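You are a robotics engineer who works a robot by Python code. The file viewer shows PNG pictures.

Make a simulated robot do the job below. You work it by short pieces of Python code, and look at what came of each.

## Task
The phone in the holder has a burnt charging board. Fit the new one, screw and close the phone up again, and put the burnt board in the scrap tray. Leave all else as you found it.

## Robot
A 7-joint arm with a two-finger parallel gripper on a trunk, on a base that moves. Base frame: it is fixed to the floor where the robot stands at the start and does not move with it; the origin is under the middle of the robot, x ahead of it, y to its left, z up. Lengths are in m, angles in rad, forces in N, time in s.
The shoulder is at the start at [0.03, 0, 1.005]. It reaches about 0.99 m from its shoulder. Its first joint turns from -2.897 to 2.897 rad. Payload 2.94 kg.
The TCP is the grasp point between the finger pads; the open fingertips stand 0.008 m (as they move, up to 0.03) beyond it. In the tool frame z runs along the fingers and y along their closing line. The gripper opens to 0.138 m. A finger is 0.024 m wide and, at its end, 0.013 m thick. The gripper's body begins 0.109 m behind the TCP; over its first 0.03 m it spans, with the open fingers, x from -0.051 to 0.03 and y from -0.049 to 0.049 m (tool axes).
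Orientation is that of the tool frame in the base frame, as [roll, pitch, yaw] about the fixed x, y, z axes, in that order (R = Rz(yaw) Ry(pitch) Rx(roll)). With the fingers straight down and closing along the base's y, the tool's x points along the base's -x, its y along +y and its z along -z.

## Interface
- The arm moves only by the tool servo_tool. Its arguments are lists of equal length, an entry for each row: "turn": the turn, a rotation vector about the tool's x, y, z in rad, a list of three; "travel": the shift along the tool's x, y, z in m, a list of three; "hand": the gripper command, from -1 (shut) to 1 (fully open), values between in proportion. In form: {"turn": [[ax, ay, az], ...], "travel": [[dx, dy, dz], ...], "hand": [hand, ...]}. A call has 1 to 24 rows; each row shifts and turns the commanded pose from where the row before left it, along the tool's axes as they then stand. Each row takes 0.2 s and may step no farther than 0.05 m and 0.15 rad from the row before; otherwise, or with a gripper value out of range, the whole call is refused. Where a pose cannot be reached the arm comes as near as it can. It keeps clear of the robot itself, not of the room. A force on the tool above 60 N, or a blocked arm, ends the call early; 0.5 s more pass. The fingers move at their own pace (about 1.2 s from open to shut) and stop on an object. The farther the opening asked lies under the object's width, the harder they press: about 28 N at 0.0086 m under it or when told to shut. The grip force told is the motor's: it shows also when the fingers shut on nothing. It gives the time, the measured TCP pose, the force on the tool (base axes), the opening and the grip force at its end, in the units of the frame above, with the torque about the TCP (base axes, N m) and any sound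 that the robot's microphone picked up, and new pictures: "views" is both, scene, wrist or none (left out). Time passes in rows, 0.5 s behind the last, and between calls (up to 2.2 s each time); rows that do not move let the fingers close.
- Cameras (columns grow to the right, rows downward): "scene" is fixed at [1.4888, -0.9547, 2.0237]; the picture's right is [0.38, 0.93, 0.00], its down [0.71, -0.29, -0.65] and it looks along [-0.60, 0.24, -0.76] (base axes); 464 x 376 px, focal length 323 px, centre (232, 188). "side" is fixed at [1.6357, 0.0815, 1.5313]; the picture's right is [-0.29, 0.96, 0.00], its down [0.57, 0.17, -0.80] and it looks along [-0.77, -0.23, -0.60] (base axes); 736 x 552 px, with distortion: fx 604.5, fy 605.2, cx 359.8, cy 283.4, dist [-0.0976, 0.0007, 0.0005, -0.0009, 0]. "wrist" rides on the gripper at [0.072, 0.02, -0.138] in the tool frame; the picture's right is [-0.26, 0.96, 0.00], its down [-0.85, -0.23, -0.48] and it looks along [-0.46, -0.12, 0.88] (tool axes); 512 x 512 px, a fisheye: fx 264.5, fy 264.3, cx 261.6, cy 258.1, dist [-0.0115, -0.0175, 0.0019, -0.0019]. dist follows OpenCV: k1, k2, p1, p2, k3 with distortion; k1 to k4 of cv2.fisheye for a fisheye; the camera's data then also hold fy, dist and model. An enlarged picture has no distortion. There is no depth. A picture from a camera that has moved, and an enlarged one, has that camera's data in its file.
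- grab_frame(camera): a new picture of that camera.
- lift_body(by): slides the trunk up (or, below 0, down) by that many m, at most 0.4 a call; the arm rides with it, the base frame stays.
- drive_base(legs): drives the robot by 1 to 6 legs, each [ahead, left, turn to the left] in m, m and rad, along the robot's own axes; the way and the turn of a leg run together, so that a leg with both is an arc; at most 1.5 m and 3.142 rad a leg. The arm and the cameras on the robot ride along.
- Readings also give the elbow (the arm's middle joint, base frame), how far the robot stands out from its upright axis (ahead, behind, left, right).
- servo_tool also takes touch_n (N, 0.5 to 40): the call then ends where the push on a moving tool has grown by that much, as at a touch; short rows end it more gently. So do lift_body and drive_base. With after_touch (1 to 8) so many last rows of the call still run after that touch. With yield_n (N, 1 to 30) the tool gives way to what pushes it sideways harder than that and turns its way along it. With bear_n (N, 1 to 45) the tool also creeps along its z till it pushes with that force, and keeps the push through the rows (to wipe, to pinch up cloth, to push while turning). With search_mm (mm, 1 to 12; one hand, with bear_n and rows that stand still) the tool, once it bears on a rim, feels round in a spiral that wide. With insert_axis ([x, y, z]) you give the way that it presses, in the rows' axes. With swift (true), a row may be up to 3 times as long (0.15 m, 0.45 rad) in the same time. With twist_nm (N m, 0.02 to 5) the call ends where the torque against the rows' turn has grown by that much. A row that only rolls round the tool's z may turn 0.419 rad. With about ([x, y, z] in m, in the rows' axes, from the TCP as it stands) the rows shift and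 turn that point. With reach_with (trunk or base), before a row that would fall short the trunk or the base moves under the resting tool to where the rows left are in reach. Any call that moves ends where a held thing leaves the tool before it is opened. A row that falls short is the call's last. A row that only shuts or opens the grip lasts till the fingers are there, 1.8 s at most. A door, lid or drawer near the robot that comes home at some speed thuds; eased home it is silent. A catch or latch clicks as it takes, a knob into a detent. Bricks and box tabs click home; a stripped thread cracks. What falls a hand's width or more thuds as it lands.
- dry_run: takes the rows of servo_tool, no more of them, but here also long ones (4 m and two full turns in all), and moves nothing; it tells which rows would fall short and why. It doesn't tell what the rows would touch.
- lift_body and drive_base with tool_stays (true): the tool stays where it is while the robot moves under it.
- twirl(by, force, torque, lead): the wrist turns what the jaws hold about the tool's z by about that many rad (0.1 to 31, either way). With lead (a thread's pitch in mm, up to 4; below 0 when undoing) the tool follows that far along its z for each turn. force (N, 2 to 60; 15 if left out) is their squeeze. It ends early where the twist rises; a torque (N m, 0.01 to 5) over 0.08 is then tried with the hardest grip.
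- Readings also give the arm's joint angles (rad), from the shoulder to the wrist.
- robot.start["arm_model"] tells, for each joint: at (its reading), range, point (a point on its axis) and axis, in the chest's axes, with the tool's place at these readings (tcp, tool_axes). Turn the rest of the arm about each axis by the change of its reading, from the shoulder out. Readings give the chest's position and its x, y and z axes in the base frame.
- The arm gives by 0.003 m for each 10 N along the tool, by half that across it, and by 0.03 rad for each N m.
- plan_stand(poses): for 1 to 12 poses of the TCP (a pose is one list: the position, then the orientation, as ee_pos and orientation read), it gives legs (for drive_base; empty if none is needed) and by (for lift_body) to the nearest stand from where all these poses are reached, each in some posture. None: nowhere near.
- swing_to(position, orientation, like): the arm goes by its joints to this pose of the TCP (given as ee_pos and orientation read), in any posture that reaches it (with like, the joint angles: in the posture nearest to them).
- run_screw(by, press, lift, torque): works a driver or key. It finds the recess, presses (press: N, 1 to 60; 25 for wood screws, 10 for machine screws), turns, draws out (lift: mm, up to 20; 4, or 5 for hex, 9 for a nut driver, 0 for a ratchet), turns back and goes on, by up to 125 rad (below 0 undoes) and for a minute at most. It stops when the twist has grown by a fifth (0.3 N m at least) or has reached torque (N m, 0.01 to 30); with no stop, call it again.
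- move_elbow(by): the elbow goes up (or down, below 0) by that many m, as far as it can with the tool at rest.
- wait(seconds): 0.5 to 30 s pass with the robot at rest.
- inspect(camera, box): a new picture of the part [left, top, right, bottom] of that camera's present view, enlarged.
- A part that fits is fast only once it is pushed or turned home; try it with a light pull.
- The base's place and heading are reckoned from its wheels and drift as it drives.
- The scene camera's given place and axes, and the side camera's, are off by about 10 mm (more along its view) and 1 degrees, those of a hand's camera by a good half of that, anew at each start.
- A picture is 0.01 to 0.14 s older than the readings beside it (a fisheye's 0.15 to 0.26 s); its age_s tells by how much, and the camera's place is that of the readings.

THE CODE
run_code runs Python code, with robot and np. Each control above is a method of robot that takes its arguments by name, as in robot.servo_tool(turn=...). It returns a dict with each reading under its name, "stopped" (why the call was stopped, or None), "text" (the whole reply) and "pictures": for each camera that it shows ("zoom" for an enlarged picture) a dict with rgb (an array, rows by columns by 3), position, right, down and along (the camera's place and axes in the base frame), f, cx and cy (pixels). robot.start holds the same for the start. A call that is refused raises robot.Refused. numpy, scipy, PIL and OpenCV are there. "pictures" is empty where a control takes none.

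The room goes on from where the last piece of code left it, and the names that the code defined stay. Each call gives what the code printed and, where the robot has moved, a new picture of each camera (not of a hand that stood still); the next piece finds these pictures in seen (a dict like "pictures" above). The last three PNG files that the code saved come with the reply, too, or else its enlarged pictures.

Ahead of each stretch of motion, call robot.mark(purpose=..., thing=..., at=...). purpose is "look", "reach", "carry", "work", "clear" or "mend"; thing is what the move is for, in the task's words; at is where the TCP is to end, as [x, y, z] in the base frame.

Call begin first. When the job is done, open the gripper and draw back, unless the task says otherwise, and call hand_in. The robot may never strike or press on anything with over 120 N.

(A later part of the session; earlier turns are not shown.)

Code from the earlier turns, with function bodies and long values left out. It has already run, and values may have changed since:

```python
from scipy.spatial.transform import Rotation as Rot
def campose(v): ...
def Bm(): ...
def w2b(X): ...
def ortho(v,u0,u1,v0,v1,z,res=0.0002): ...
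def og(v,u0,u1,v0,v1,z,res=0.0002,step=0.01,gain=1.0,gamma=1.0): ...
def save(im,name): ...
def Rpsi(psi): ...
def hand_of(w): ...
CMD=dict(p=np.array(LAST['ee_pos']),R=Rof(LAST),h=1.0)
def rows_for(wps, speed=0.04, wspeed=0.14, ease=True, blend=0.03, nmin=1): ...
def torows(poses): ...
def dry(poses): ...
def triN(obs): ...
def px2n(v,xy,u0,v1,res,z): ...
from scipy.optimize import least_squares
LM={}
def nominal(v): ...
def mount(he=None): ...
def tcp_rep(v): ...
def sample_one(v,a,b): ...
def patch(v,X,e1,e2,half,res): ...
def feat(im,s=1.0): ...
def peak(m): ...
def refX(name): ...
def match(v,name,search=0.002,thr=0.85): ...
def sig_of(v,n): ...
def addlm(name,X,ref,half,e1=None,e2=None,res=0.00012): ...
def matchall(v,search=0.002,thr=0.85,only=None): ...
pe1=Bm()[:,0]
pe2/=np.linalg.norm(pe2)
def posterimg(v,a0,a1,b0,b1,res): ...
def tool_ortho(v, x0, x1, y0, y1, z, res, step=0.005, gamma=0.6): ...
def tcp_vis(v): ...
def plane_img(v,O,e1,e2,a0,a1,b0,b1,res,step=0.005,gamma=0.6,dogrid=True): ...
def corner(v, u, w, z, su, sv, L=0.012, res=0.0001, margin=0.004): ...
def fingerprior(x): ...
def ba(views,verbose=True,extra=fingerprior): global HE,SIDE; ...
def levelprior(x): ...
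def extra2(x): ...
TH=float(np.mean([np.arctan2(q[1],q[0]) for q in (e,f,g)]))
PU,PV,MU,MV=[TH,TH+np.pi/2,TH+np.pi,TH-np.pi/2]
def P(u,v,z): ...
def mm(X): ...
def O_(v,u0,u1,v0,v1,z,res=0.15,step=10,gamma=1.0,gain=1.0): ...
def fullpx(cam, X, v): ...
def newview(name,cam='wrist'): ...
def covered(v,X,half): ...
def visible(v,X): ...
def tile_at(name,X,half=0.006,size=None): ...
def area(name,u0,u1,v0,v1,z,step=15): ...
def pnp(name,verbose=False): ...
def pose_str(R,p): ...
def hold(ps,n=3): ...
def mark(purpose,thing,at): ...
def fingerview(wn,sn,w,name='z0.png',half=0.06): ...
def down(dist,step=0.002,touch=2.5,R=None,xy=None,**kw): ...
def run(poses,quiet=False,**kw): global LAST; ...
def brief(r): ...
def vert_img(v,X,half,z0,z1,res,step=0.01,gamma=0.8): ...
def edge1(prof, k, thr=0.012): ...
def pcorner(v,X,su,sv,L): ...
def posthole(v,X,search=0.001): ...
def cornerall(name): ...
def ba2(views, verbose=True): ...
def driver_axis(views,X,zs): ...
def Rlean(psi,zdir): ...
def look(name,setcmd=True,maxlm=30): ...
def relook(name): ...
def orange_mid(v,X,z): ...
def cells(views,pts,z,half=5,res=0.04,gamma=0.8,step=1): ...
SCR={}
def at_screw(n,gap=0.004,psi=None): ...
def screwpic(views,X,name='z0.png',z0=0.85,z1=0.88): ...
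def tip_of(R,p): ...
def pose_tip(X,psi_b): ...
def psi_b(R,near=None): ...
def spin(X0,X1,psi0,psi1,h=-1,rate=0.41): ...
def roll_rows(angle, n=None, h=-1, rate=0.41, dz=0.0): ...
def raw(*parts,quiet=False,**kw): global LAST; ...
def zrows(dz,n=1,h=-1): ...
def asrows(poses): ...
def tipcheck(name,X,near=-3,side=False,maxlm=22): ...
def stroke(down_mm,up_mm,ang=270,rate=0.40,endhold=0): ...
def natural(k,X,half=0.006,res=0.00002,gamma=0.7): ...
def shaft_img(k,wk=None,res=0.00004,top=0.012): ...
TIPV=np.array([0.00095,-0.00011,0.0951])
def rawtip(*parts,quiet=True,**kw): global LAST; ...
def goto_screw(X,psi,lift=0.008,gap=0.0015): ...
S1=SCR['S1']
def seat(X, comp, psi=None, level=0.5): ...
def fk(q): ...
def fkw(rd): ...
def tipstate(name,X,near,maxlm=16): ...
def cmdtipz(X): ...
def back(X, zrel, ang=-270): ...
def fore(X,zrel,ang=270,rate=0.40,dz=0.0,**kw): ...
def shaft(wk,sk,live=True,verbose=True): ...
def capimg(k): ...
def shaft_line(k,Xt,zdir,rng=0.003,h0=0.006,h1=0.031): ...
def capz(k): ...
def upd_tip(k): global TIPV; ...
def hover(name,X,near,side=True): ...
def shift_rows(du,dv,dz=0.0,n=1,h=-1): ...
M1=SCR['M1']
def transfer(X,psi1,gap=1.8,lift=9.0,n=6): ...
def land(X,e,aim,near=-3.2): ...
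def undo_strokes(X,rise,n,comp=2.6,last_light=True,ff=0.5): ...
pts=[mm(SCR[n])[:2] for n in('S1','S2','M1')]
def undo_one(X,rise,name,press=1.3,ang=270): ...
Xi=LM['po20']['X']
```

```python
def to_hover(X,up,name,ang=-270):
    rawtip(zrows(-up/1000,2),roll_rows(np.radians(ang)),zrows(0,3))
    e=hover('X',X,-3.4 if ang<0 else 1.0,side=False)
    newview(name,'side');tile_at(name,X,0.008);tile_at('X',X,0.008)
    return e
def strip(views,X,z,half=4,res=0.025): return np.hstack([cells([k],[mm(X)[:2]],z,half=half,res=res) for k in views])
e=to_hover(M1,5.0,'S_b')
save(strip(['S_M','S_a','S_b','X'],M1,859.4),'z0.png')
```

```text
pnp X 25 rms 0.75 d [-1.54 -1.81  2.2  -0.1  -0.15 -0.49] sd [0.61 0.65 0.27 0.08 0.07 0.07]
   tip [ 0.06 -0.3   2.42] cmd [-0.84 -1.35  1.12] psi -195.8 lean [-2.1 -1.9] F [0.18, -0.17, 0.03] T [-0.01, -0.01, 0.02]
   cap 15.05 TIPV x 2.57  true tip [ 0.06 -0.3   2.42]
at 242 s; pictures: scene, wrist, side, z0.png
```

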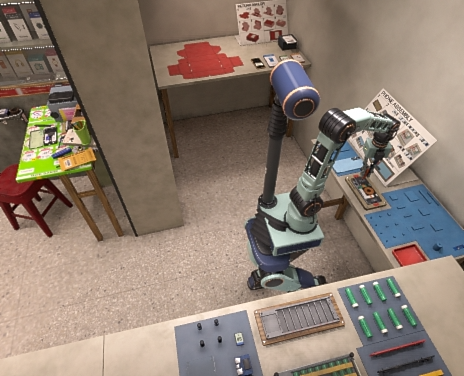

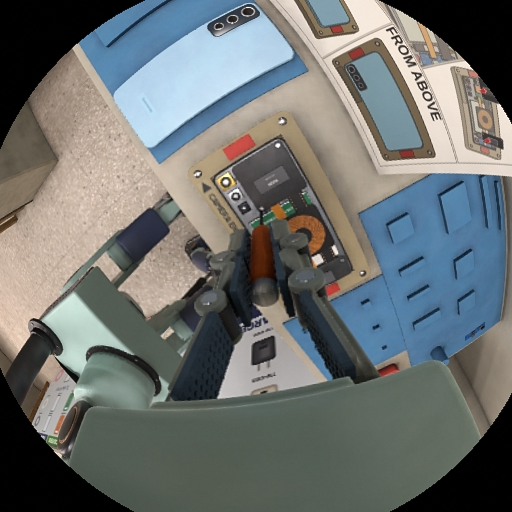

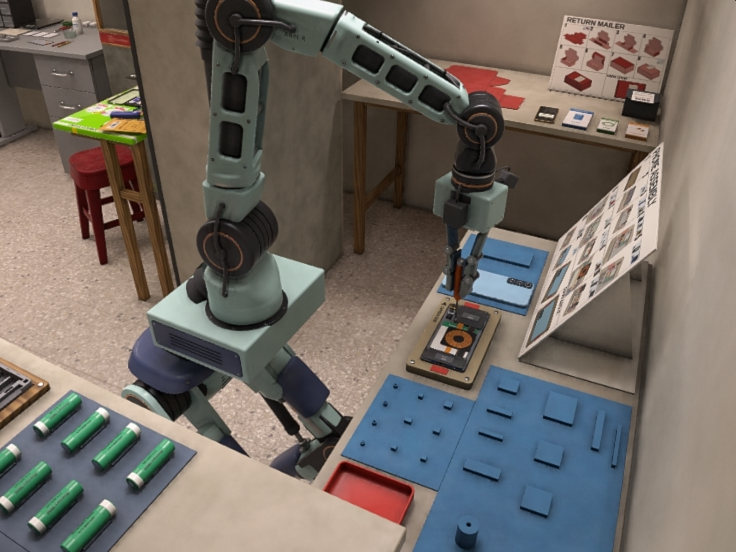

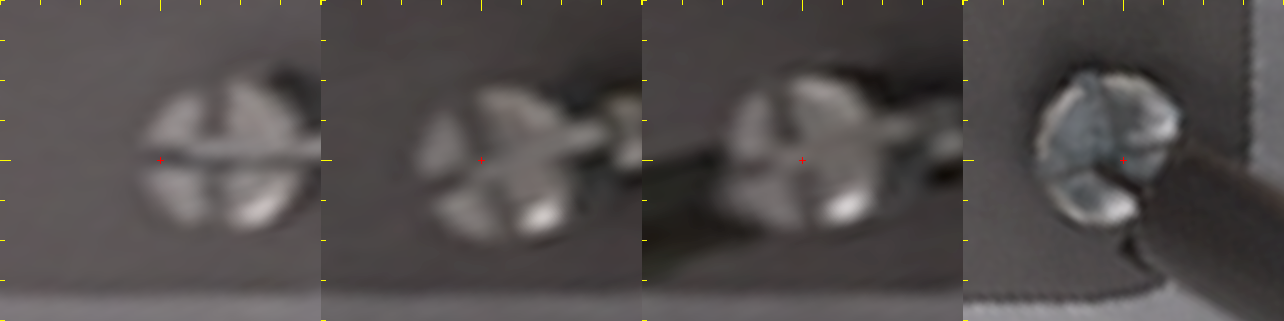

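```python
M2=SCR['M2']
Rv,pv=tcp_vis('X');CMD['p']=CMD['p']+(tip_of(Rv,pv)-tip_of(CMD['R'],CMD['p']))
mark('carry','screwdriver to the second MAIN plate screw',M2+[0,0,0.0969])
t0=tip_of(CMD['R'],CMD['p']);d=(M2-t0)@Bm()*1000;n=5
w=np.sin(np.pi*(np.arange(n)+0.5)/n);w/=w.sum();R=CMD['R'].copy();T=[];U=[]
for i in range(n):
    T.append([float(x) for x in R.T@(Bm()@np.array([d[0],d[1],0])/1000*w[i])]);U.append([0,0,-float(np.radians(22)/n)]);R=R@Rot.from_rotvec(U[-1]).as_matrix()
r=rawtip(zrows(-0.007,2),dict(turn=U,travel=T,hand=[-1]*n),zrows(0.007-d[2]/1000-0.0018,3),zrows(0,3))
e=hover('X',M2,-3.2,side=False)
newview('S_a','side');tile_at('S_a',M2,0.008)
mark('work','undo the second MAIN plate screw',M2+[0,0,0.0935])
if np.hypot(e[0],e[1])<3:
    r=rawtip(shift_rows(-e[0],-e[1]),zrows(0,1),zrows((e[2]+0.75+2.0)/1000,4),zrows(0,3))
    e=tipstate('X',M2,-3.2)
    if np.hypot(e[0],e[1])<0.75:
        r=rawtip(roll_rows(np.radians(28),n=4),roll_rows(np.radians(220),rate=0.38),zrows(0,3));tipstate('X',M2,1.2);print(upd_tip('X'))
        e=to_hover(M2,5.0,'S_b')
        save(strip(['S_a','S_b','X'],M2,858.2),'z0.png')
```

```text
pnp X 22 rms 0.65 d [ 0.36 -0.89  2.04 -0.31 -0.35 -0.16] sd [0.77 0.59 0.48 0.08 0.07 0.1 ]
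   tip [-0.35  0.47  2.12] cmd [0.  0.  1.8] psi -174.2 lean [-0.4 -0. ] F [0.1, 0.29, -0.4] T [-0.03, -0.01, -0.02]
   cap 15.10 TIPV x 2.61  true tip [-0.38  0.46  2.12]
 pnp X 20 rms 0.63 d [ 0.18 -1.46  2.2   0.07 -0.31  0.01] sd [0.64 0.48 0.39 0.07 0.06 0.1 ]
   tip [-0.28  0.18 -0.83] cmd [ 0.37 -0.45 -3.07] psi -174.2 lean [-4.1  1.7] F [-1.09, -0.17, 2.35] T [0.04, 0.1, -0.01]
 pnp X 19 rms 0.49 d [-2.04 -0.03 -2.03 -0.33 -0.05  0.71] sd [0.79 0.66 0.45 0.08 0.07 0.08]
   tip [-0.03 -0.97 -1.31] cmd [ 0.37 -0.45 -3.07] psi 73.9 lean [ 2.7 -0.1] F [0.11, 0.56, 3.22] T [0.01, -0.07, 0.0]
16.35
 pnp X 21 rms 0.57 d [-0.66 -1.84 -0.62 -1.65 -0.17  0.53] sd [0.73 0.68 0.46 0.09 0.06 0.09]
   tip [0.46 0.74 1.85] cmd [0.59 0.38 1.93] psi -196.0 lean [ 0.7 -1.3] F [0.21, 0.17, -0.47] T [-0.03, 0.01, -0.03]
   cap 16.30 TIPV x 3.45  true tip [0.49 0.73 1.85]
at 253 s; pictures: scene, wrist, side, z0.png
```

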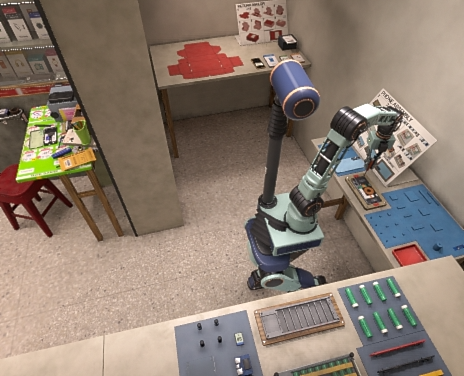

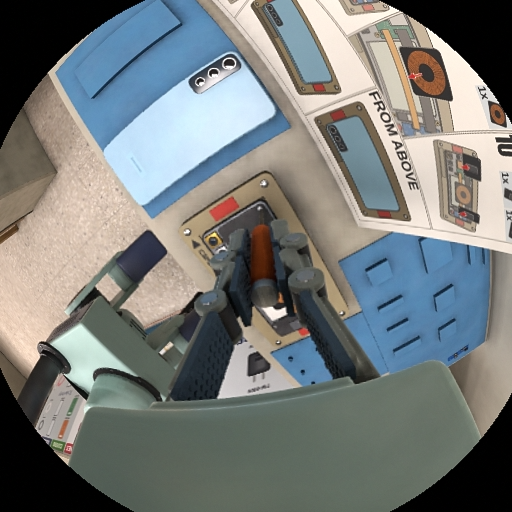

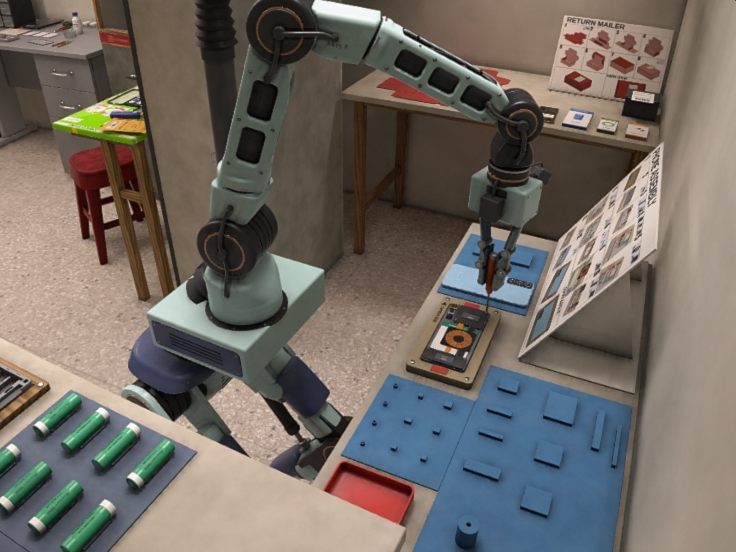

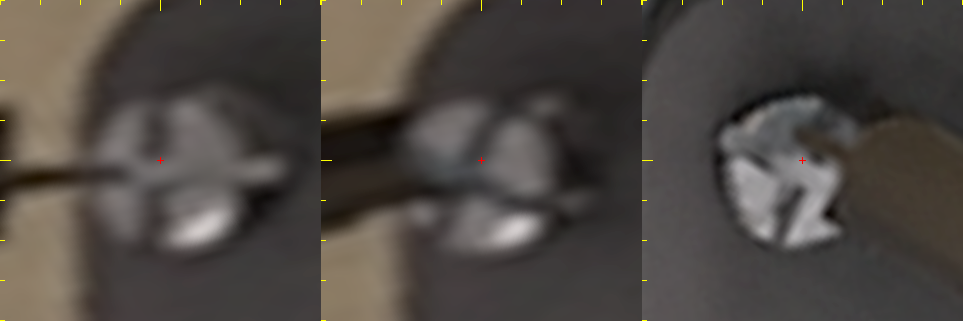

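```python
SCR['M2']=M2=M2+Bm()@np.array([-0.0002,-0.00025,0]);e=e+[0.2,0.25,0]
def undo_from_hover(X,e,rise,press=1.6,ang=270):
    r=rawtip(shift_rows(-e[0],-e[1]),zrows((e[2]-(rise-0.75)+press)/1000,3),zrows(0,1),roll_rows(np.radians(ang),rate=0.40),zrows(0,3))
    tipstate('X',X,1.2);c=upd_tip('X');Rt,pt=tcp_vis('X');e=(tip_of(Rt,pt)-X)@Bm()*1000;print('   -> cap %.2f'%c,'true tip',np.round(e,2))
    return e,r
rise=0.24
for i in range(4):
    e,r=undo_from_hover(M2,e,rise,press=1.8 if i<3 else 1.4);rise+=0.26
    if r['stopped'] or abs(TIPV[0])>0.0055 or i==3: break
    e=to_hover(M2,5.0,'S_b')
    if np.hypot(e[0],e[1])>3: break
newview('S_X','side');screwpic(['X','S_X'],M2)
```

```text
pnp X 19 rms 0.59 d [-2.1  -1.43  1.71  0.18 -0.25  0.63] sd [0.83 0.67 0.47 0.08 0.07 0.09]
   tip [ 0.16 -0.81 -0.15] cmd [ 0.16 -0.35 -2.23] psi 74.5 lean [ 2.5 -2.2] F [0.25, -0.38, 2.73] T [0.0, -0.02, -0.01]
   -> cap 16.80 true tip [ 0.25 -0.47 -0.15]
 pnp X 21 rms 0.57 d [-0.13 -2.03  1.35 -0.51 -0.21  0.59] sd [0.74 0.69 0.45 0.09 0.06 0.09]
   tip [0.33 0.8  3.7 ] cmd [ 0.23 -0.03  2.77] psi -196.0 lean [-0.5 -1.7] F [-0.28, 0.06, -0.06] T [0.0, 0.02, 0.0]
   cap 16.75 TIPV x 3.76  true tip [0.37 0.79 3.7 ]
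 pnp X 19 rms 0.50 d [-2.2  -2.17  3.67 -0.4  -0.9   1.08] sd [0.81 0.67 0.45 0.08 0.07 0.08]
   tip [-0.03 -1.31  0.06] cmd [-0.08 -0.81 -2.97] psi 73.9 lean [ 7.2 -2.4] F [0.87, -0.39, 4.86] T [-0.06, -0.08, 0.0]
   -> cap 17.35 true tip [ 0.09 -0.9   0.06]
 pnp X 21 rms 0.62 d [ 0.69 -3.87  4.16 -0.64 -0.91  1.17] sd [0.75 0.73 0.47 0.09 0.07 0.09]
   tip [-0.02 -0.64  3.21] cmd [ 0.02 -0.42  2.03] psi -195.8 lean [ 1.8 -0.8] F [-0.03, -0.08, -0.31] T [0.0, 0.0, 0.02]
   cap 17.30 TIPV x 4.15  true tip [ 0.01 -0.65  3.21]
 pnp X 19 rms 0.51 d [-1.35 -2.84 -3.23 -0.71 -0.31 -0.27] sd [0.81 0.67 0.45 0.08 0.07 0.08]
   tip [ 0.11 -0.27  0.34] cmd [ 0.06  0.23 -2.97] psi 73.7 lean [ 4.3 -1.3] F [-0.17, -0.61, 7.04] T [-0.01, -0.07, 0.01]
   -> cap 17.55 true tip [ 0.16 -0.1   0.34]
 pnp X 21 rms 0.74 d [-2.81 -4.96  4.3  -0.19  0.13 -0.02] sd [0.75 0.72 0.47 0.09 0.06 0.09]
   tip [-0.08 -0.62  2.01] cmd [0.09 0.39 2.03] psi -195.9 lean [ 5.  -3.2] F [0.17, 0.11, -0.46] T [-0.02, 0.03, 0.04]
   cap 17.50 TIPV x 4.29  true tip [-0.04 -0.63  2.01]
 pnp X 19 rms 0.69 d [-0.81 -2.28 -3.42 -0.29 -0.95  0.51] sd [0.85 0.69 0.48 0.08 0.07 0.09]
   tip [-0.33 -0.72  0.48] cmd [ 0.18  1.02 -1.11] psi 73.9 lean [-1.9 -5.1] F [0.04, -0.2, 2.77] T [-0.09, 0.07, 0.04]
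   -> cap 17.50 true tip [-0.33 -0.72  0.48]
at 281 s; pictures: scene, wrist, side, z0.png
```

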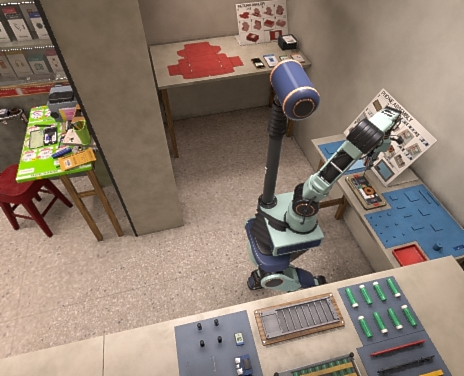

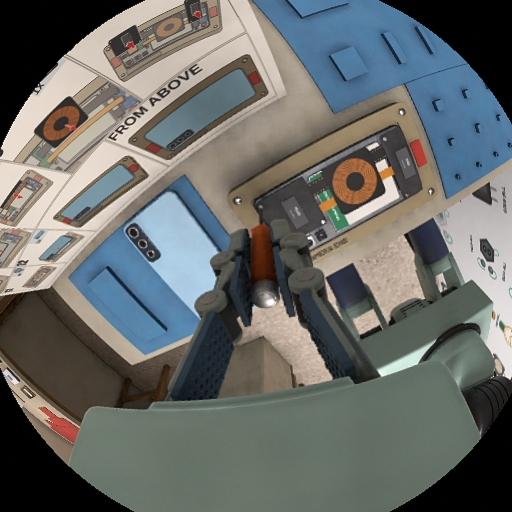

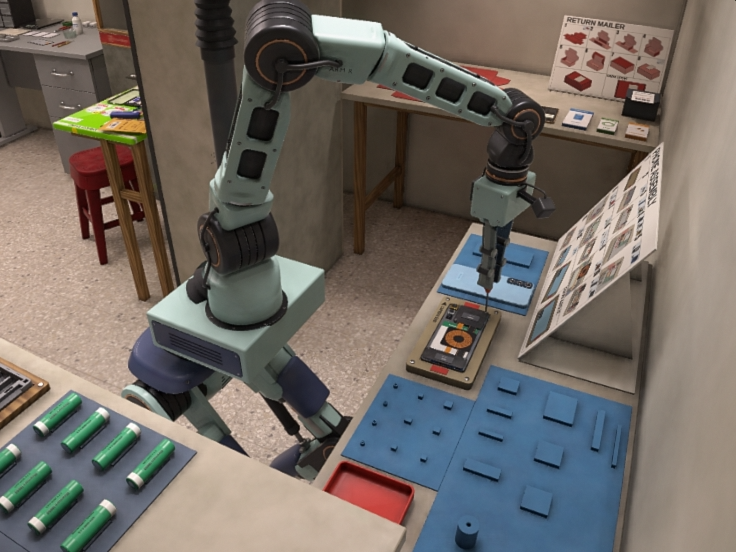

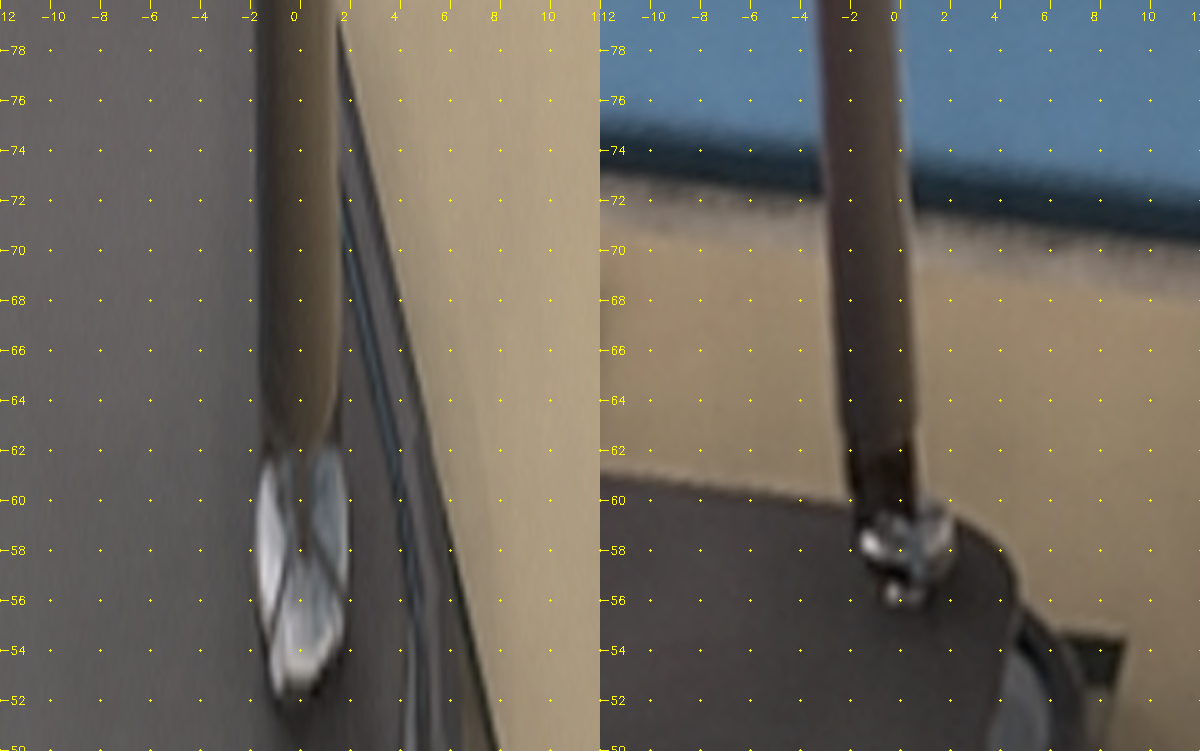

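```python
mark('clear','second MAIN plate screw',M2+[0,0,0.105])
r=rawtip(zrows(-0.011,3),roll_rows(np.radians(-120)),zrows(0,3))
tipstate('X',M2,0);upd_tip('X')
newview('S_c','side')
for n in SCR: tile_at('S_c',SCR[n],0.008);tile_at('X',SCR[n],0.008)
save(np.vstack([strip(['S_a','S_b','S_c','X'],M2,859.25),strip(['S_M','S_c','M','X'],M1,859.4)]),'z0.png')
print(np.round((campose('X')[1]-M2)@Bm()*1000))
```

```text
pnp X 16 rms 0.51 d [-0.67 -0.81  4.63 -0.82  1.17 -0.27] sd [1.2  0.87 0.39 0.09 0.14 0.08]
   tip [ 0.13  1.15 10.58] cmd [0.13 0.99 9.89] psi -45.8 lean [-2.8 -2.4] F [0.19, 0.1, -0.13] T [0.0, 0.02, 0.03]
[ 37. -64. 243.]
at 283 s; pictures: scene, wrist, side, z0.png
```

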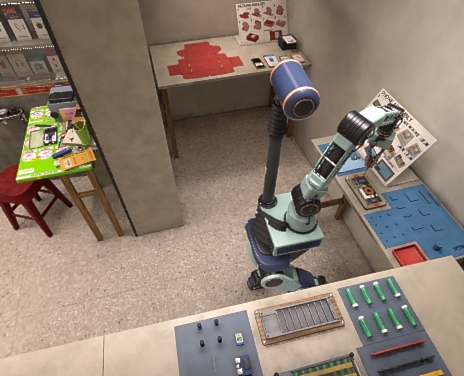

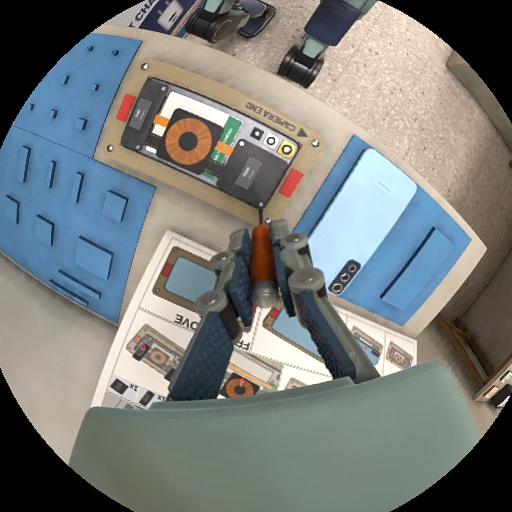

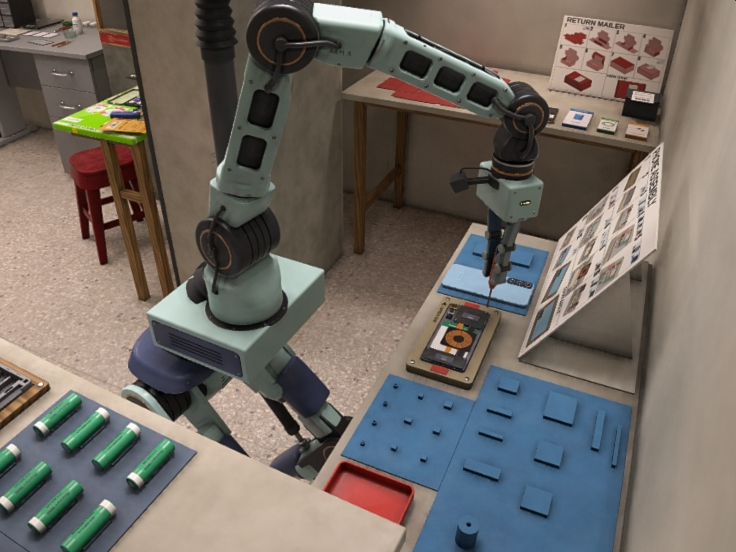

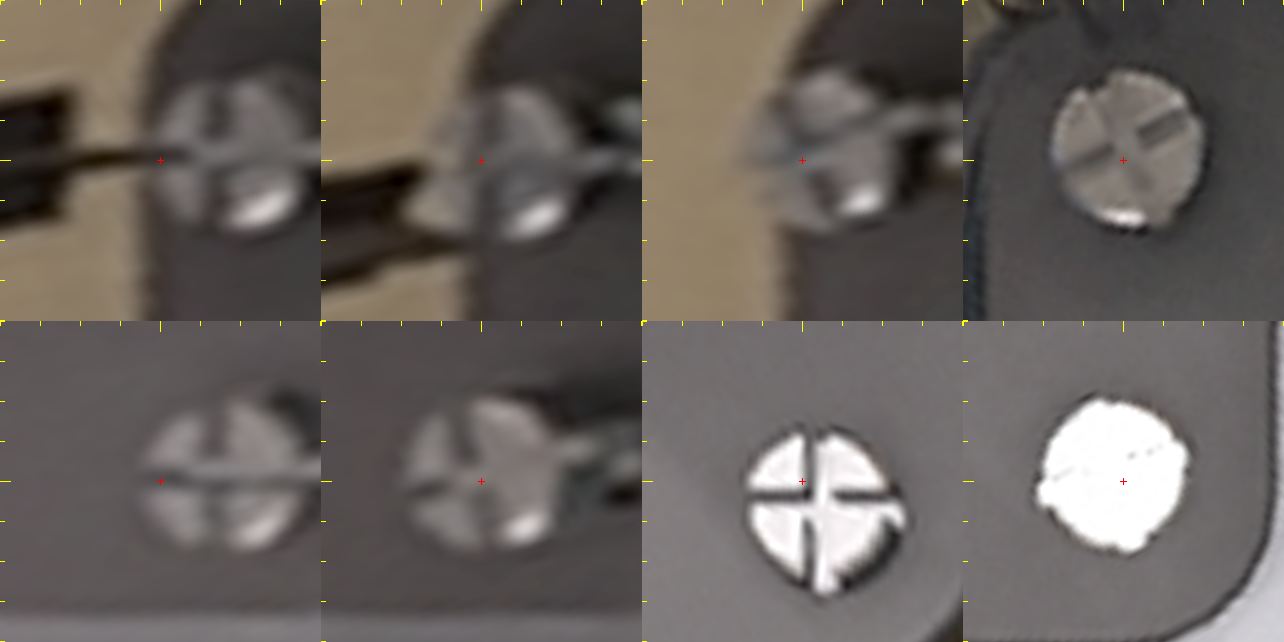

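```python
Rv,pv=tcp_vis('X');CMD['p']=pv
tilt=(TIPV[0]+0.0004)/0.0951*1.62;print(TIPV,tilt)
def drv_pose(Xtip,psi,tilt):
    R=Rpsi(psi)@Rot.from_rotvec([0,-tilt,0]).as_matrix();return Xtip-R@TIPV,R
HOLE=P(353.7,124.5,872.4)
pg,Rg=drv_pose(HOLE+[0,0,0.006],MV,tilt);print(np.round(Rg@np.array([tilt,0,1]),4))
mark('carry','screwdriver to its stand',pg-[0,0,0.04])
ps=rows_for([(CMD['p']+[0.01,0,0.028],CMD['R'],-1),(pg+[-0.012,0,0.022],Rg,-1),(pg,Rg,-1)],speed=0.042,blend=0.025)
print(len(ps));r=run(hold(ps,2))
look('X',maxlm=22);print(upd_tip('X'));newview('S_X','side');tv=shaft('X','S_X')
Rv,pv=tcp_vis('X');print('tip-hole',(pv+Rv@tv-HOLE)@Bm()*1000,(tip_of(Rv,pv)-HOLE)@Bm()*1000)
for k in('X','S_X'): tile_at(k,HOLE+[0,0,0.012],0.02)
save(np.hstack([vert_img(k,HOLE,0.015,0.86,0.925,0.00007,0.005)[0] for k in['X','S_X']]),'z0.png')
```

```text
[0.0042 0.0001 0.0951] 0.07810410094637224
[ 0.      0.0002 -1.003 ]
13
t 286.3 b [353.8 120.7 969.6] F [0.5, 0.9, 0.1] T [0.02, 0.02, -0.01] w 0.0161 ff 28.0 q [0.654, 0.499, 0.258, 1.365, -0.091, 1.227, -0.443] chest z 1.0052 stop 
    mean force : [0.38, 0.3, -0.11]
   meas-cmd mm [-0.03 -0.55 -3.94] mrad [-2.1  4.6 -3.1]
 pnp X 24 rms 0.39 d [ 0.02  1.45  1.21 -1.28  0.46  0.34] sd [1.21 1.21 0.45 0.17 0.21 0.17]
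  tcp [352.45 121.16 970.25] psi -1.5726 lean(u,v) [-4.6 74. ] mrad | vis-cmd [-1.4  -0.1  -3.28] [-4.   4.7 -1.5]
17.45
   shaft: tip in tool [ 3.62 -0.28 95.1 ] tilt [0.062 0.001] det -0.88 scores [2.315 2.564] offs [0.25 0.52]
tip-hole [-1.4141  0.087   2.7459] [-1.8477 -0.5461  2.7009]
at 286 s; pictures: scene, wrist, side, z0.png
```

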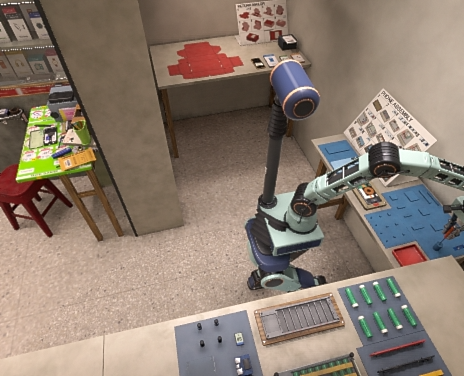

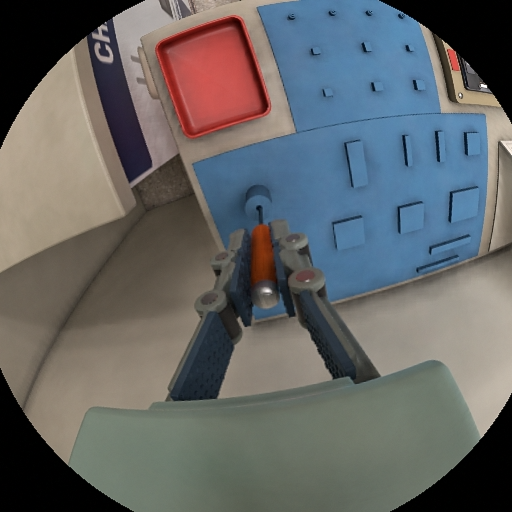

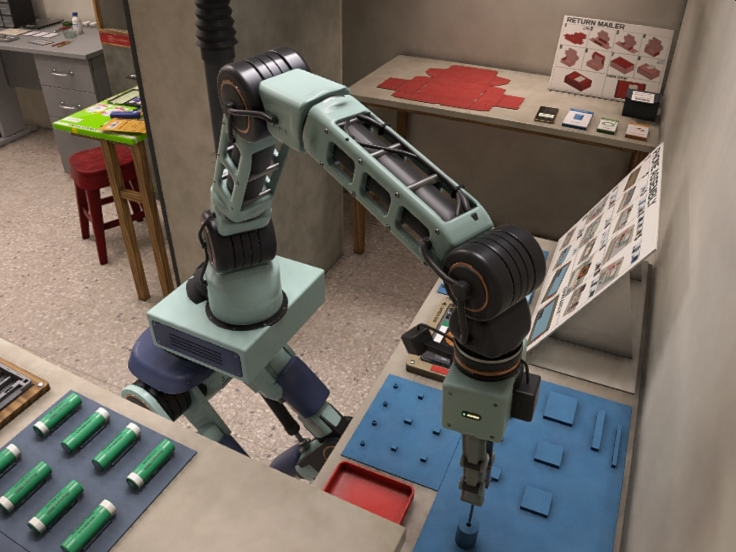

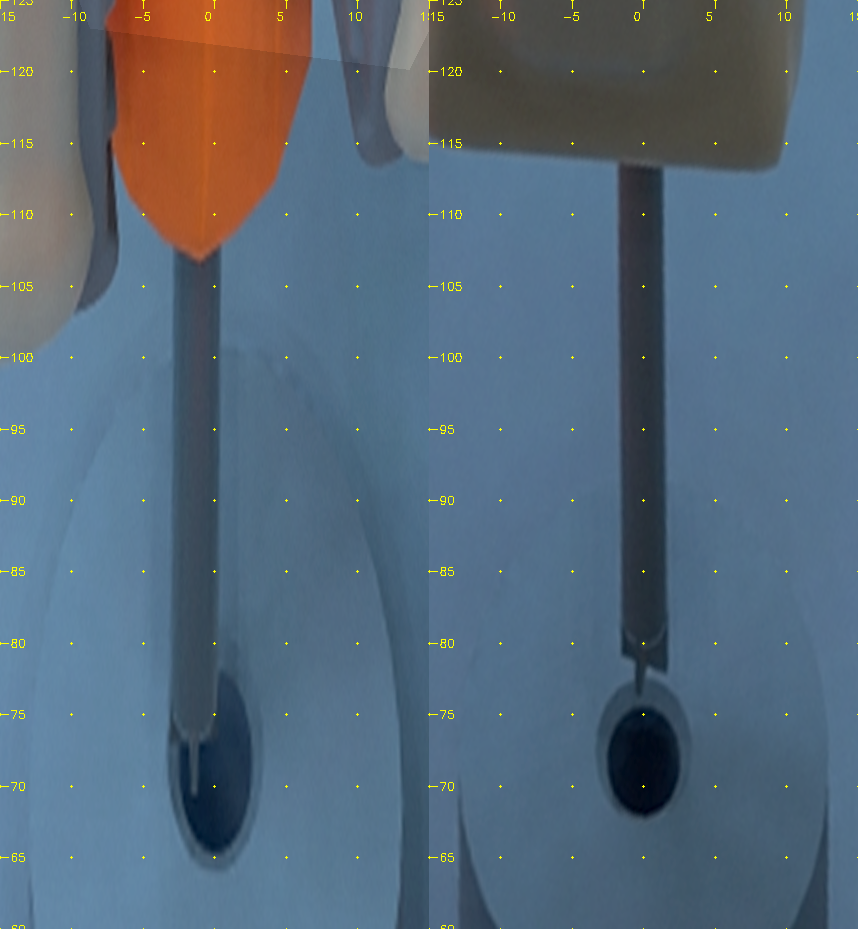

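```python
p0,R0=CMD['p']+Bm()@np.array([0.0014,-0.0002,0]),CMD['R']
ps=[(p0,R0,-1)]+[(p0-[0,0,z/1000],R0,-1) for z in(2,6,11,16,21,26,30,33,35.5,37.5,39,40.5,42)]
r=run(ps,touch_n=3.0)
print((np.array(r['ee_pos'])+R0@TIPV)[2])
```

```text
t 288.7 b [355.1 119.7 941.4] F [0.3, 0.2, -0.4] T [0.0, -0.03, -0.03] w 0.0161 ff 27.7 q [0.654, 0.517, 0.251, 1.421, -0.094, 1.154, -0.447] chest z 1.0052 stop stopped in row 10: the force on the tool changed by as much as was asked; the commanded pose now lies on the r
   meas-cmd mm [ 1.24 -1.28  0.  ] mrad [ 1.9 -2.1 -1.7]
0.8462477311182277
at 289 s; pictures: scene, wrist, side
```

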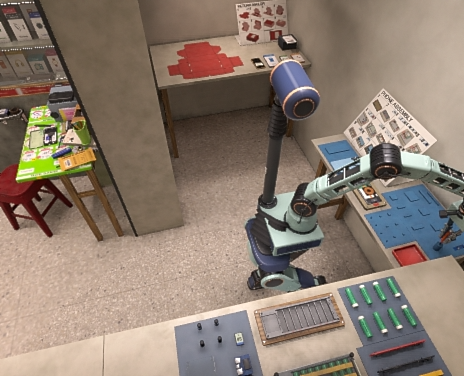

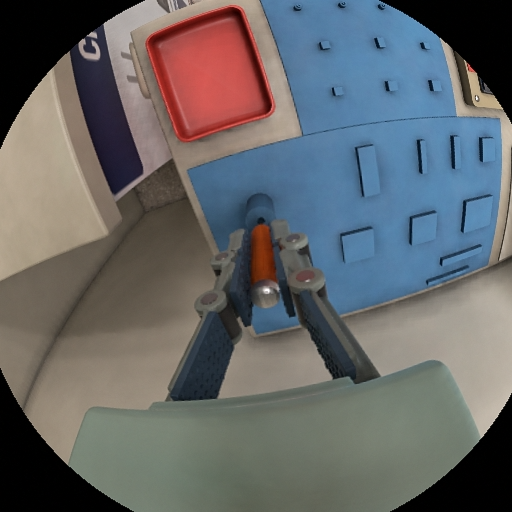

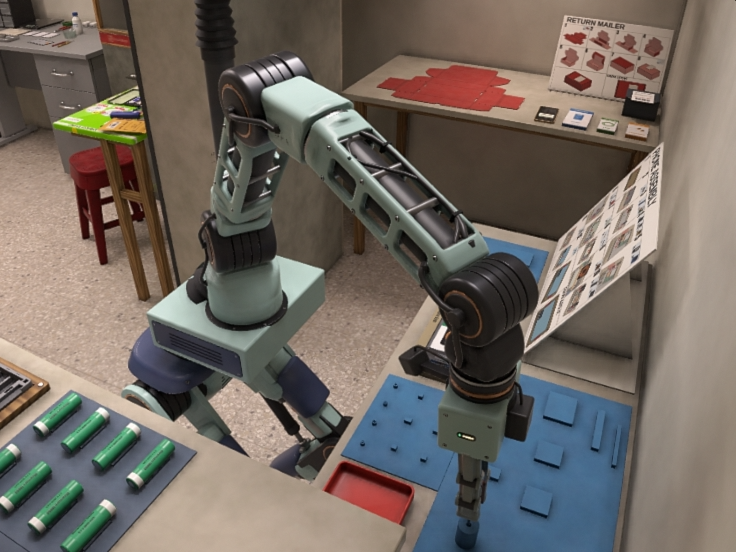

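```python
LAST=robot.wait(seconds=0.5)
look('X',maxlm=22);print(upd_tip('X'));newview('S_X','side')
Rv,pv=tcp_vis('X');print('tip-hole',(pv+Rv@tv-HOLE)@Bm()*1000,LAST['mean force'])
for k in('X','S_X'): tile_at(k,HOLE+[0,0,0.012],0.02)
save(np.hstack([vert_img(k,HOLE,0.015,0.86,0.925,0.00007,0.005)[0] for k in['X','S_X','S0']]),'z0.png')
```

```text
pnp X 25 rms 0.46 d [-0.98  0.18  2.26 -1.98  1.35  0.85] sd [0.94 1.09 0.42 0.12 0.14 0.16]
  tcp [353.16 120.63 942.36] psi -1.5712 lean(u,v) [-0.6 77.1] mrad | vis-cmd [-0.69 -0.32  0.96] [ 3.1 -4.1  1.1]
16.85
tip-hole [ -0.3162  -0.1403 -25.1317] [1.09, 1.37, -1.48]
at 289 s; pictures: scene, wrist, side, z0.png
```

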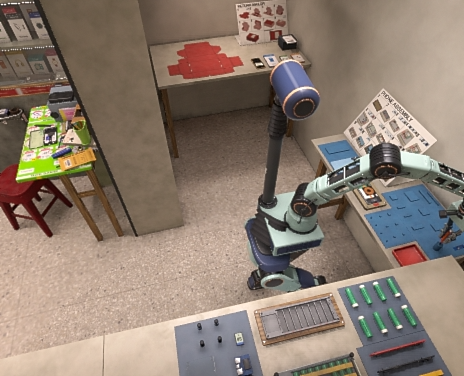

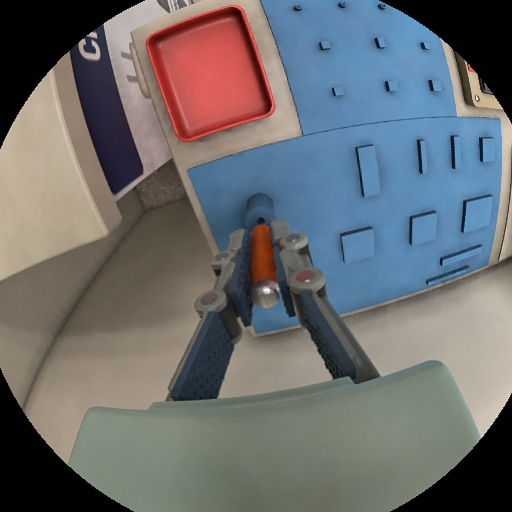

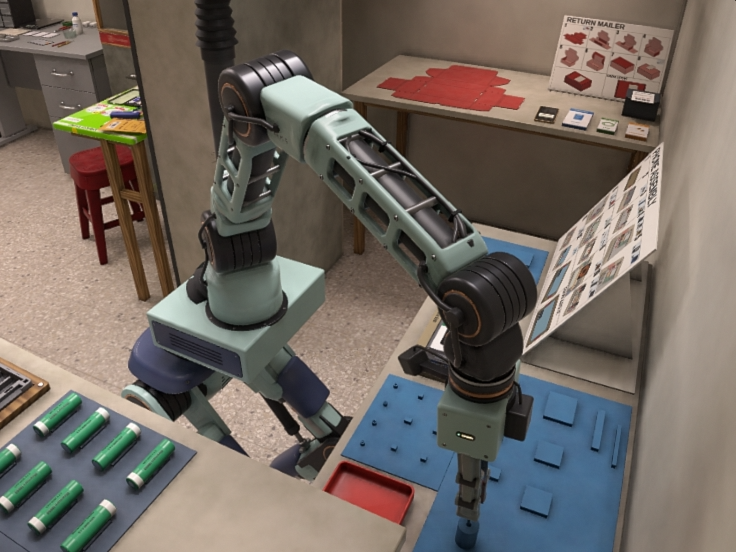

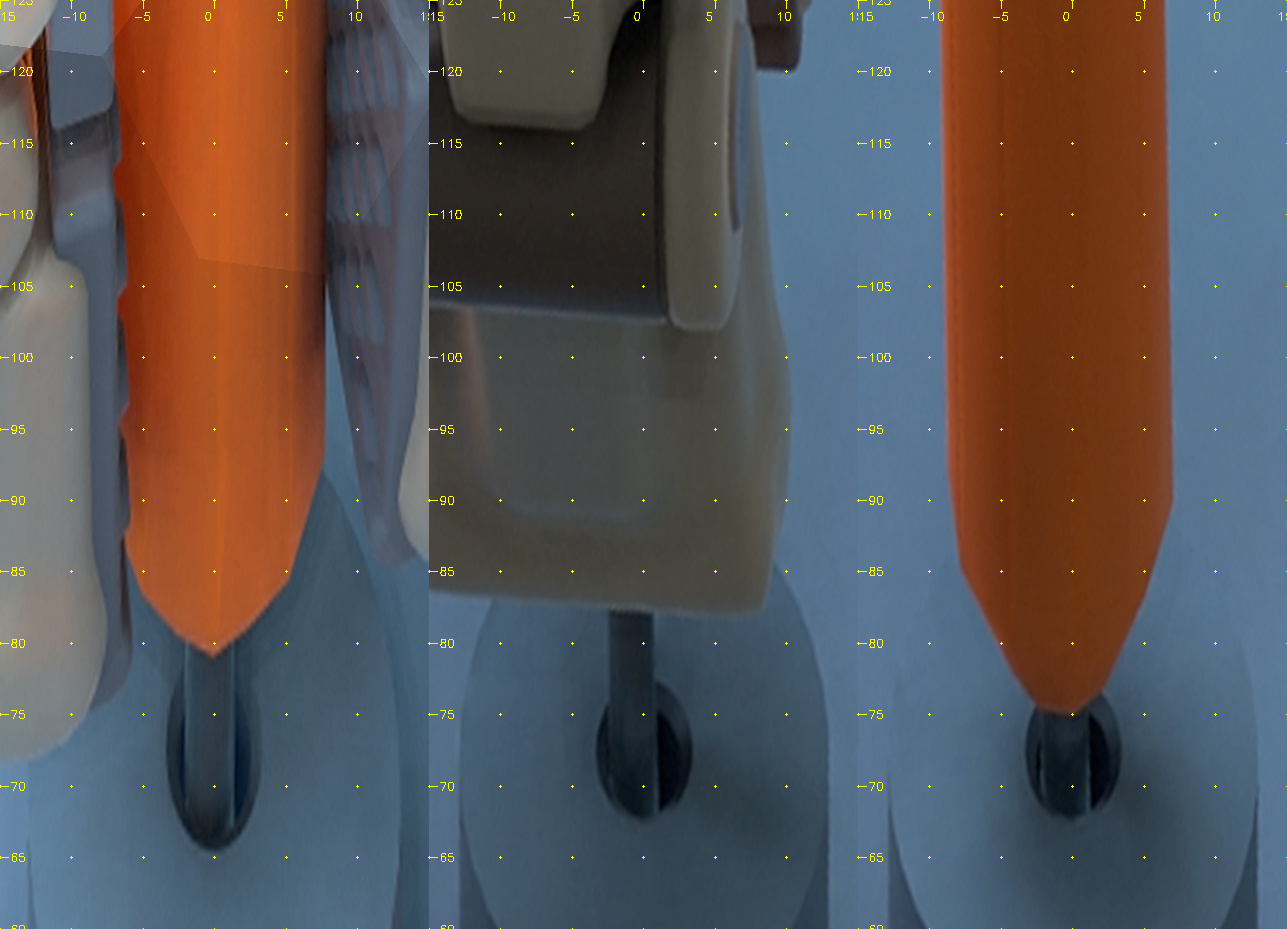

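```python
p0,R0=CMD['p']+Bm()@np.array([0.0004,0.0010,0]),CMD['R']
ps=[(p0,R0,-1)]+[(p0-[0,0,z/1000],R0,-1) for z in(2.5,5,7.5,9.5,11,12.5,14)]
r=run(ps,touch_n=4.0)
print((np.array(r['ee_pos'])+R0@TIPV)[2])
```

```text
t 291.5 b [354.3 120.1 930.5] F [-0.8, -0.1, 0.3] T [-0.01, 0.0, -0.01] w 0.0161 ff 28.0 q [0.651, 0.531, 0.248, 1.428, -0.096, 1.136, -0.443] chest z 1.0052 stop stopped in row 8: the force on the tool changed by as much as was asked; the commanded pose now lies on the ro
   meas-cmd mm [ 0.76 -1.57  0.  ] mrad [-5.2  3.  -1.8]
0.8353876666539813
at 291 s; pictures: scene, wrist, side
```

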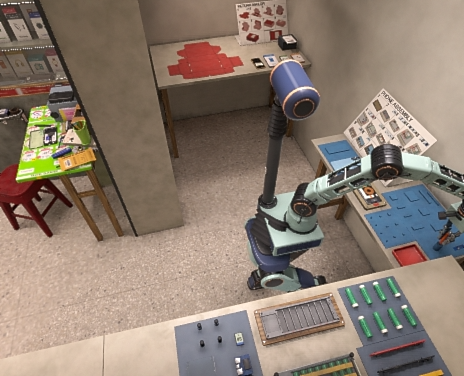

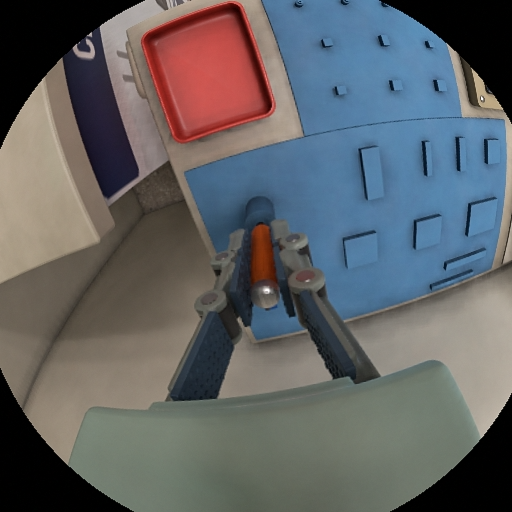

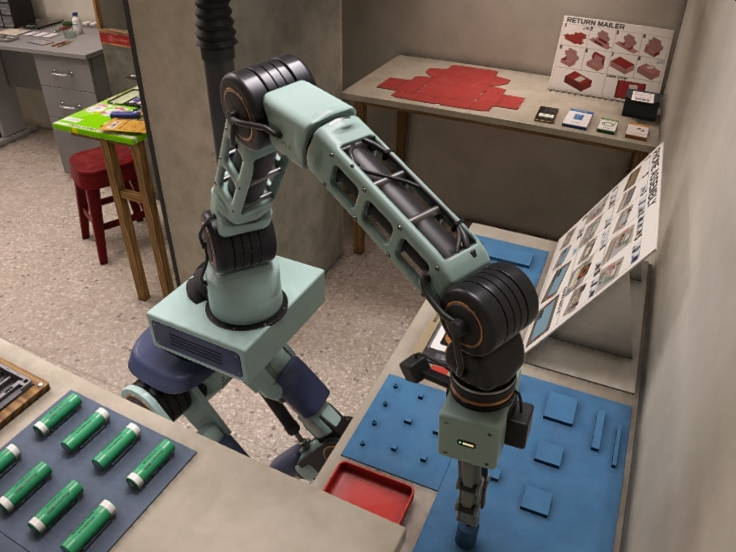

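```python
def sweep(views,u,w,z0,z1,half=3,res=0.1):
    zs=np.arange(z0,z1,0.1);sc=[]
    for z in zs:
        fs=[feat(patch(k,P(u,w,z),Bm()[:,0],Bm()[:,1],half/1000,res/1000),1.5) for k in views]
        fs=[(f-f.mean())/(f.std()+1e-6) for f in fs]
        sc.append(np.mean([(fs[i]*fs[j]).mean() for i in range(len(fs)) for j in range(i)]))
    j=int(np.argmax(sc));return round(float(zs[j]),2),round(float(sc[j]),2)
for n,(u,w,hf) in dict(main_text=(-52,8,5),sub_text=(72,0,5),coil=(13,-2,4),coil2=(-5,7,4),batt_text=(-18,-14,4),batt_text2=(-18,9,3),lens1=(-71,-27.5,4),lens3=(-40,-27.5,3)).items():
    print(n,sweep(['H','S_H'],u,w,850,864,hf),sweep(['I','S_H'],u,w,850,864,hf),sweep(['M','H'],u,w,850,864,hf))
save(np.vstack([O_(k,45,90,-42,42,857.1,0.1,5,gamma=0.6).transpose(1,0,2) for k in['H','S_H']]).transpose(1,0,2),'z0.png')
```

```text
main_text (858.2, 0.93) (858.2, 0.92) (858.2, 1.0)
sub_text (858.3, 0.97) (858.3, 0.97) (860.7, 0.42)
coil (857.1, 0.99) (857.1, 0.96) (857.1, 0.96)
coil2 (857.0, 0.88) (857.0, 0.9) (857.0, 0.99)
batt_text (855.4, 0.91) (855.4, 0.9) (855.4, 0.99)
batt_text2 (855.4, 0.95) (855.5, 0.91) (855.4, 0.98)
lens1 (852.0, 0.31) (850.0, 0.38) (859.3, 0.3)
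lens3 (859.7, 0.55) (859.5, 0.51) (861.0, 0.33)
at 291 s; pictures: z0.png
```

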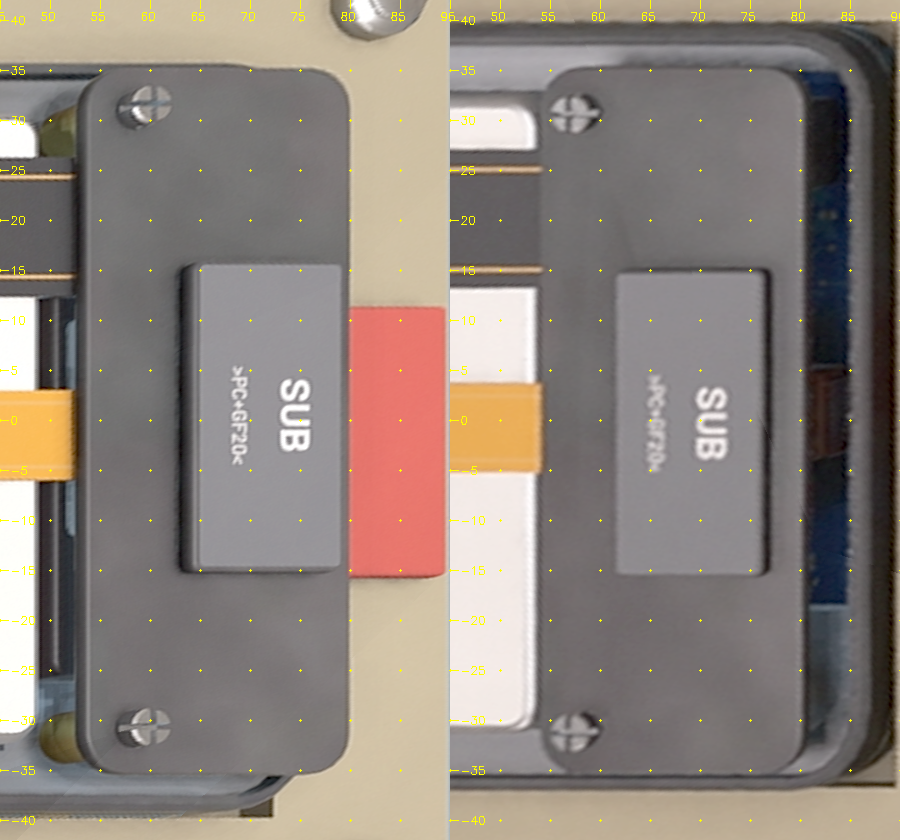

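```python
ED=np.array([(137.9,13.1),(124.2,18.9),(96.5,27.8),(89,29.8),(80.3,31.5),(26.3,33.8)])
s_=least_squares(lambda x:x[0]+np.sqrt(x[1]**2-(ED[:,0]/2-x[2])**2)-ED[:,1],[-40,75,20]);EX=s_.x;print(EX,s_.fun)
def ext(w): return EX[0]+np.sqrt(EX[1]**2-(w/2-EX[2])**2)
print([(w,round(ext(w),1)) for w in(3,9,14,16,26,40,51,70,80)])
mark('clear','screwdriver',CMD['p']+[0,-0.03,0.05])
p0,R0=CMD['p'].copy(),CMD['R']
r=run([(p0,R0,hand_of(0.032))]*2,quiet=True)
zs=854.2+ext(70.4)
mark('reach','SUB plate',P(67,0,zs))
b0=mm(p0)
ps=rows_for([(P(b0[0],b0[1]-32,b0[2]+22),R0,hand_of(0.034)),(P(270,45,975),Rpsi(MV-0.35),hand_of(0.05)),(P(85,3,935),Rpsi(TH-np.pi+0.1),hand_of(0.08)),(P(67,0,zs+11),Rpsi(TH-np.pi),hand_of(0.08))],speed=0.04,blend=0.02)
print(len(ps));dry(ps)
r=run(hold(ps,3))
look('Z1');area('Z1',-30,85,-40,40,857)
newview('S_Z1','side');area('S_Z1',50,85,-45,45,857);tile_at('S_Z1',HOLE+[0,0,0.02],0.02);tile_at('S_Z1',HOLE+[0,0,0.07],0.02)
save(O_('Z1',0,100,-48,48,857.1,0.08,5,gamma=0.7),'z0.png')
```

```text
[-32.0511  66.3173  20.1522] [-0.2429  0.4138  0.2196 -0.1651 -0.3209  0.0954]
[(3, np.float64(31.6)), (9, np.float64(32.4)), (14, np.float64(32.9)), (16, np.float64(33.1)), (26, np.float64(33.9)), (40, np.float64(34.3)), (51, np.float64(34.1)), (70, np.float64(32.6)), (80, np.float64(31.2))]
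15
every row is in reach
t 295.9 b [ 66.1  -1.1 902. ] F [0.4, -0.2, 0.9] T [-0.01, -0.02, -0.03] w 0.0802 ff 0.0 q [0.187, 0.11, 0.281, 2.119, -0.03, 0.92, 1.641] chest z 1.0052 stop 
    mean force : [-0.07, 0.28, -0.31]
   meas-cmd mm [-0.92 -1.11  4.26] mrad [-1.6  8.  -4.8]
 pnp Z1 31 rms 0.95 d [-0.56 -3.52  2.24  0.1  -0.1  -0.28] sd [0.56 0.39 0.17 0.04 0.05 0.04]
  tcp [ 66.8   -0.79 901.71] psi 3.1399 lean(u,v) [-4.4 -2.3] mrad | vis-cmd [-0.2  -0.79  3.97] [-2.3  4.4 -1.7]
at 296 s; pictures: scene, wrist, side, z0.png
```

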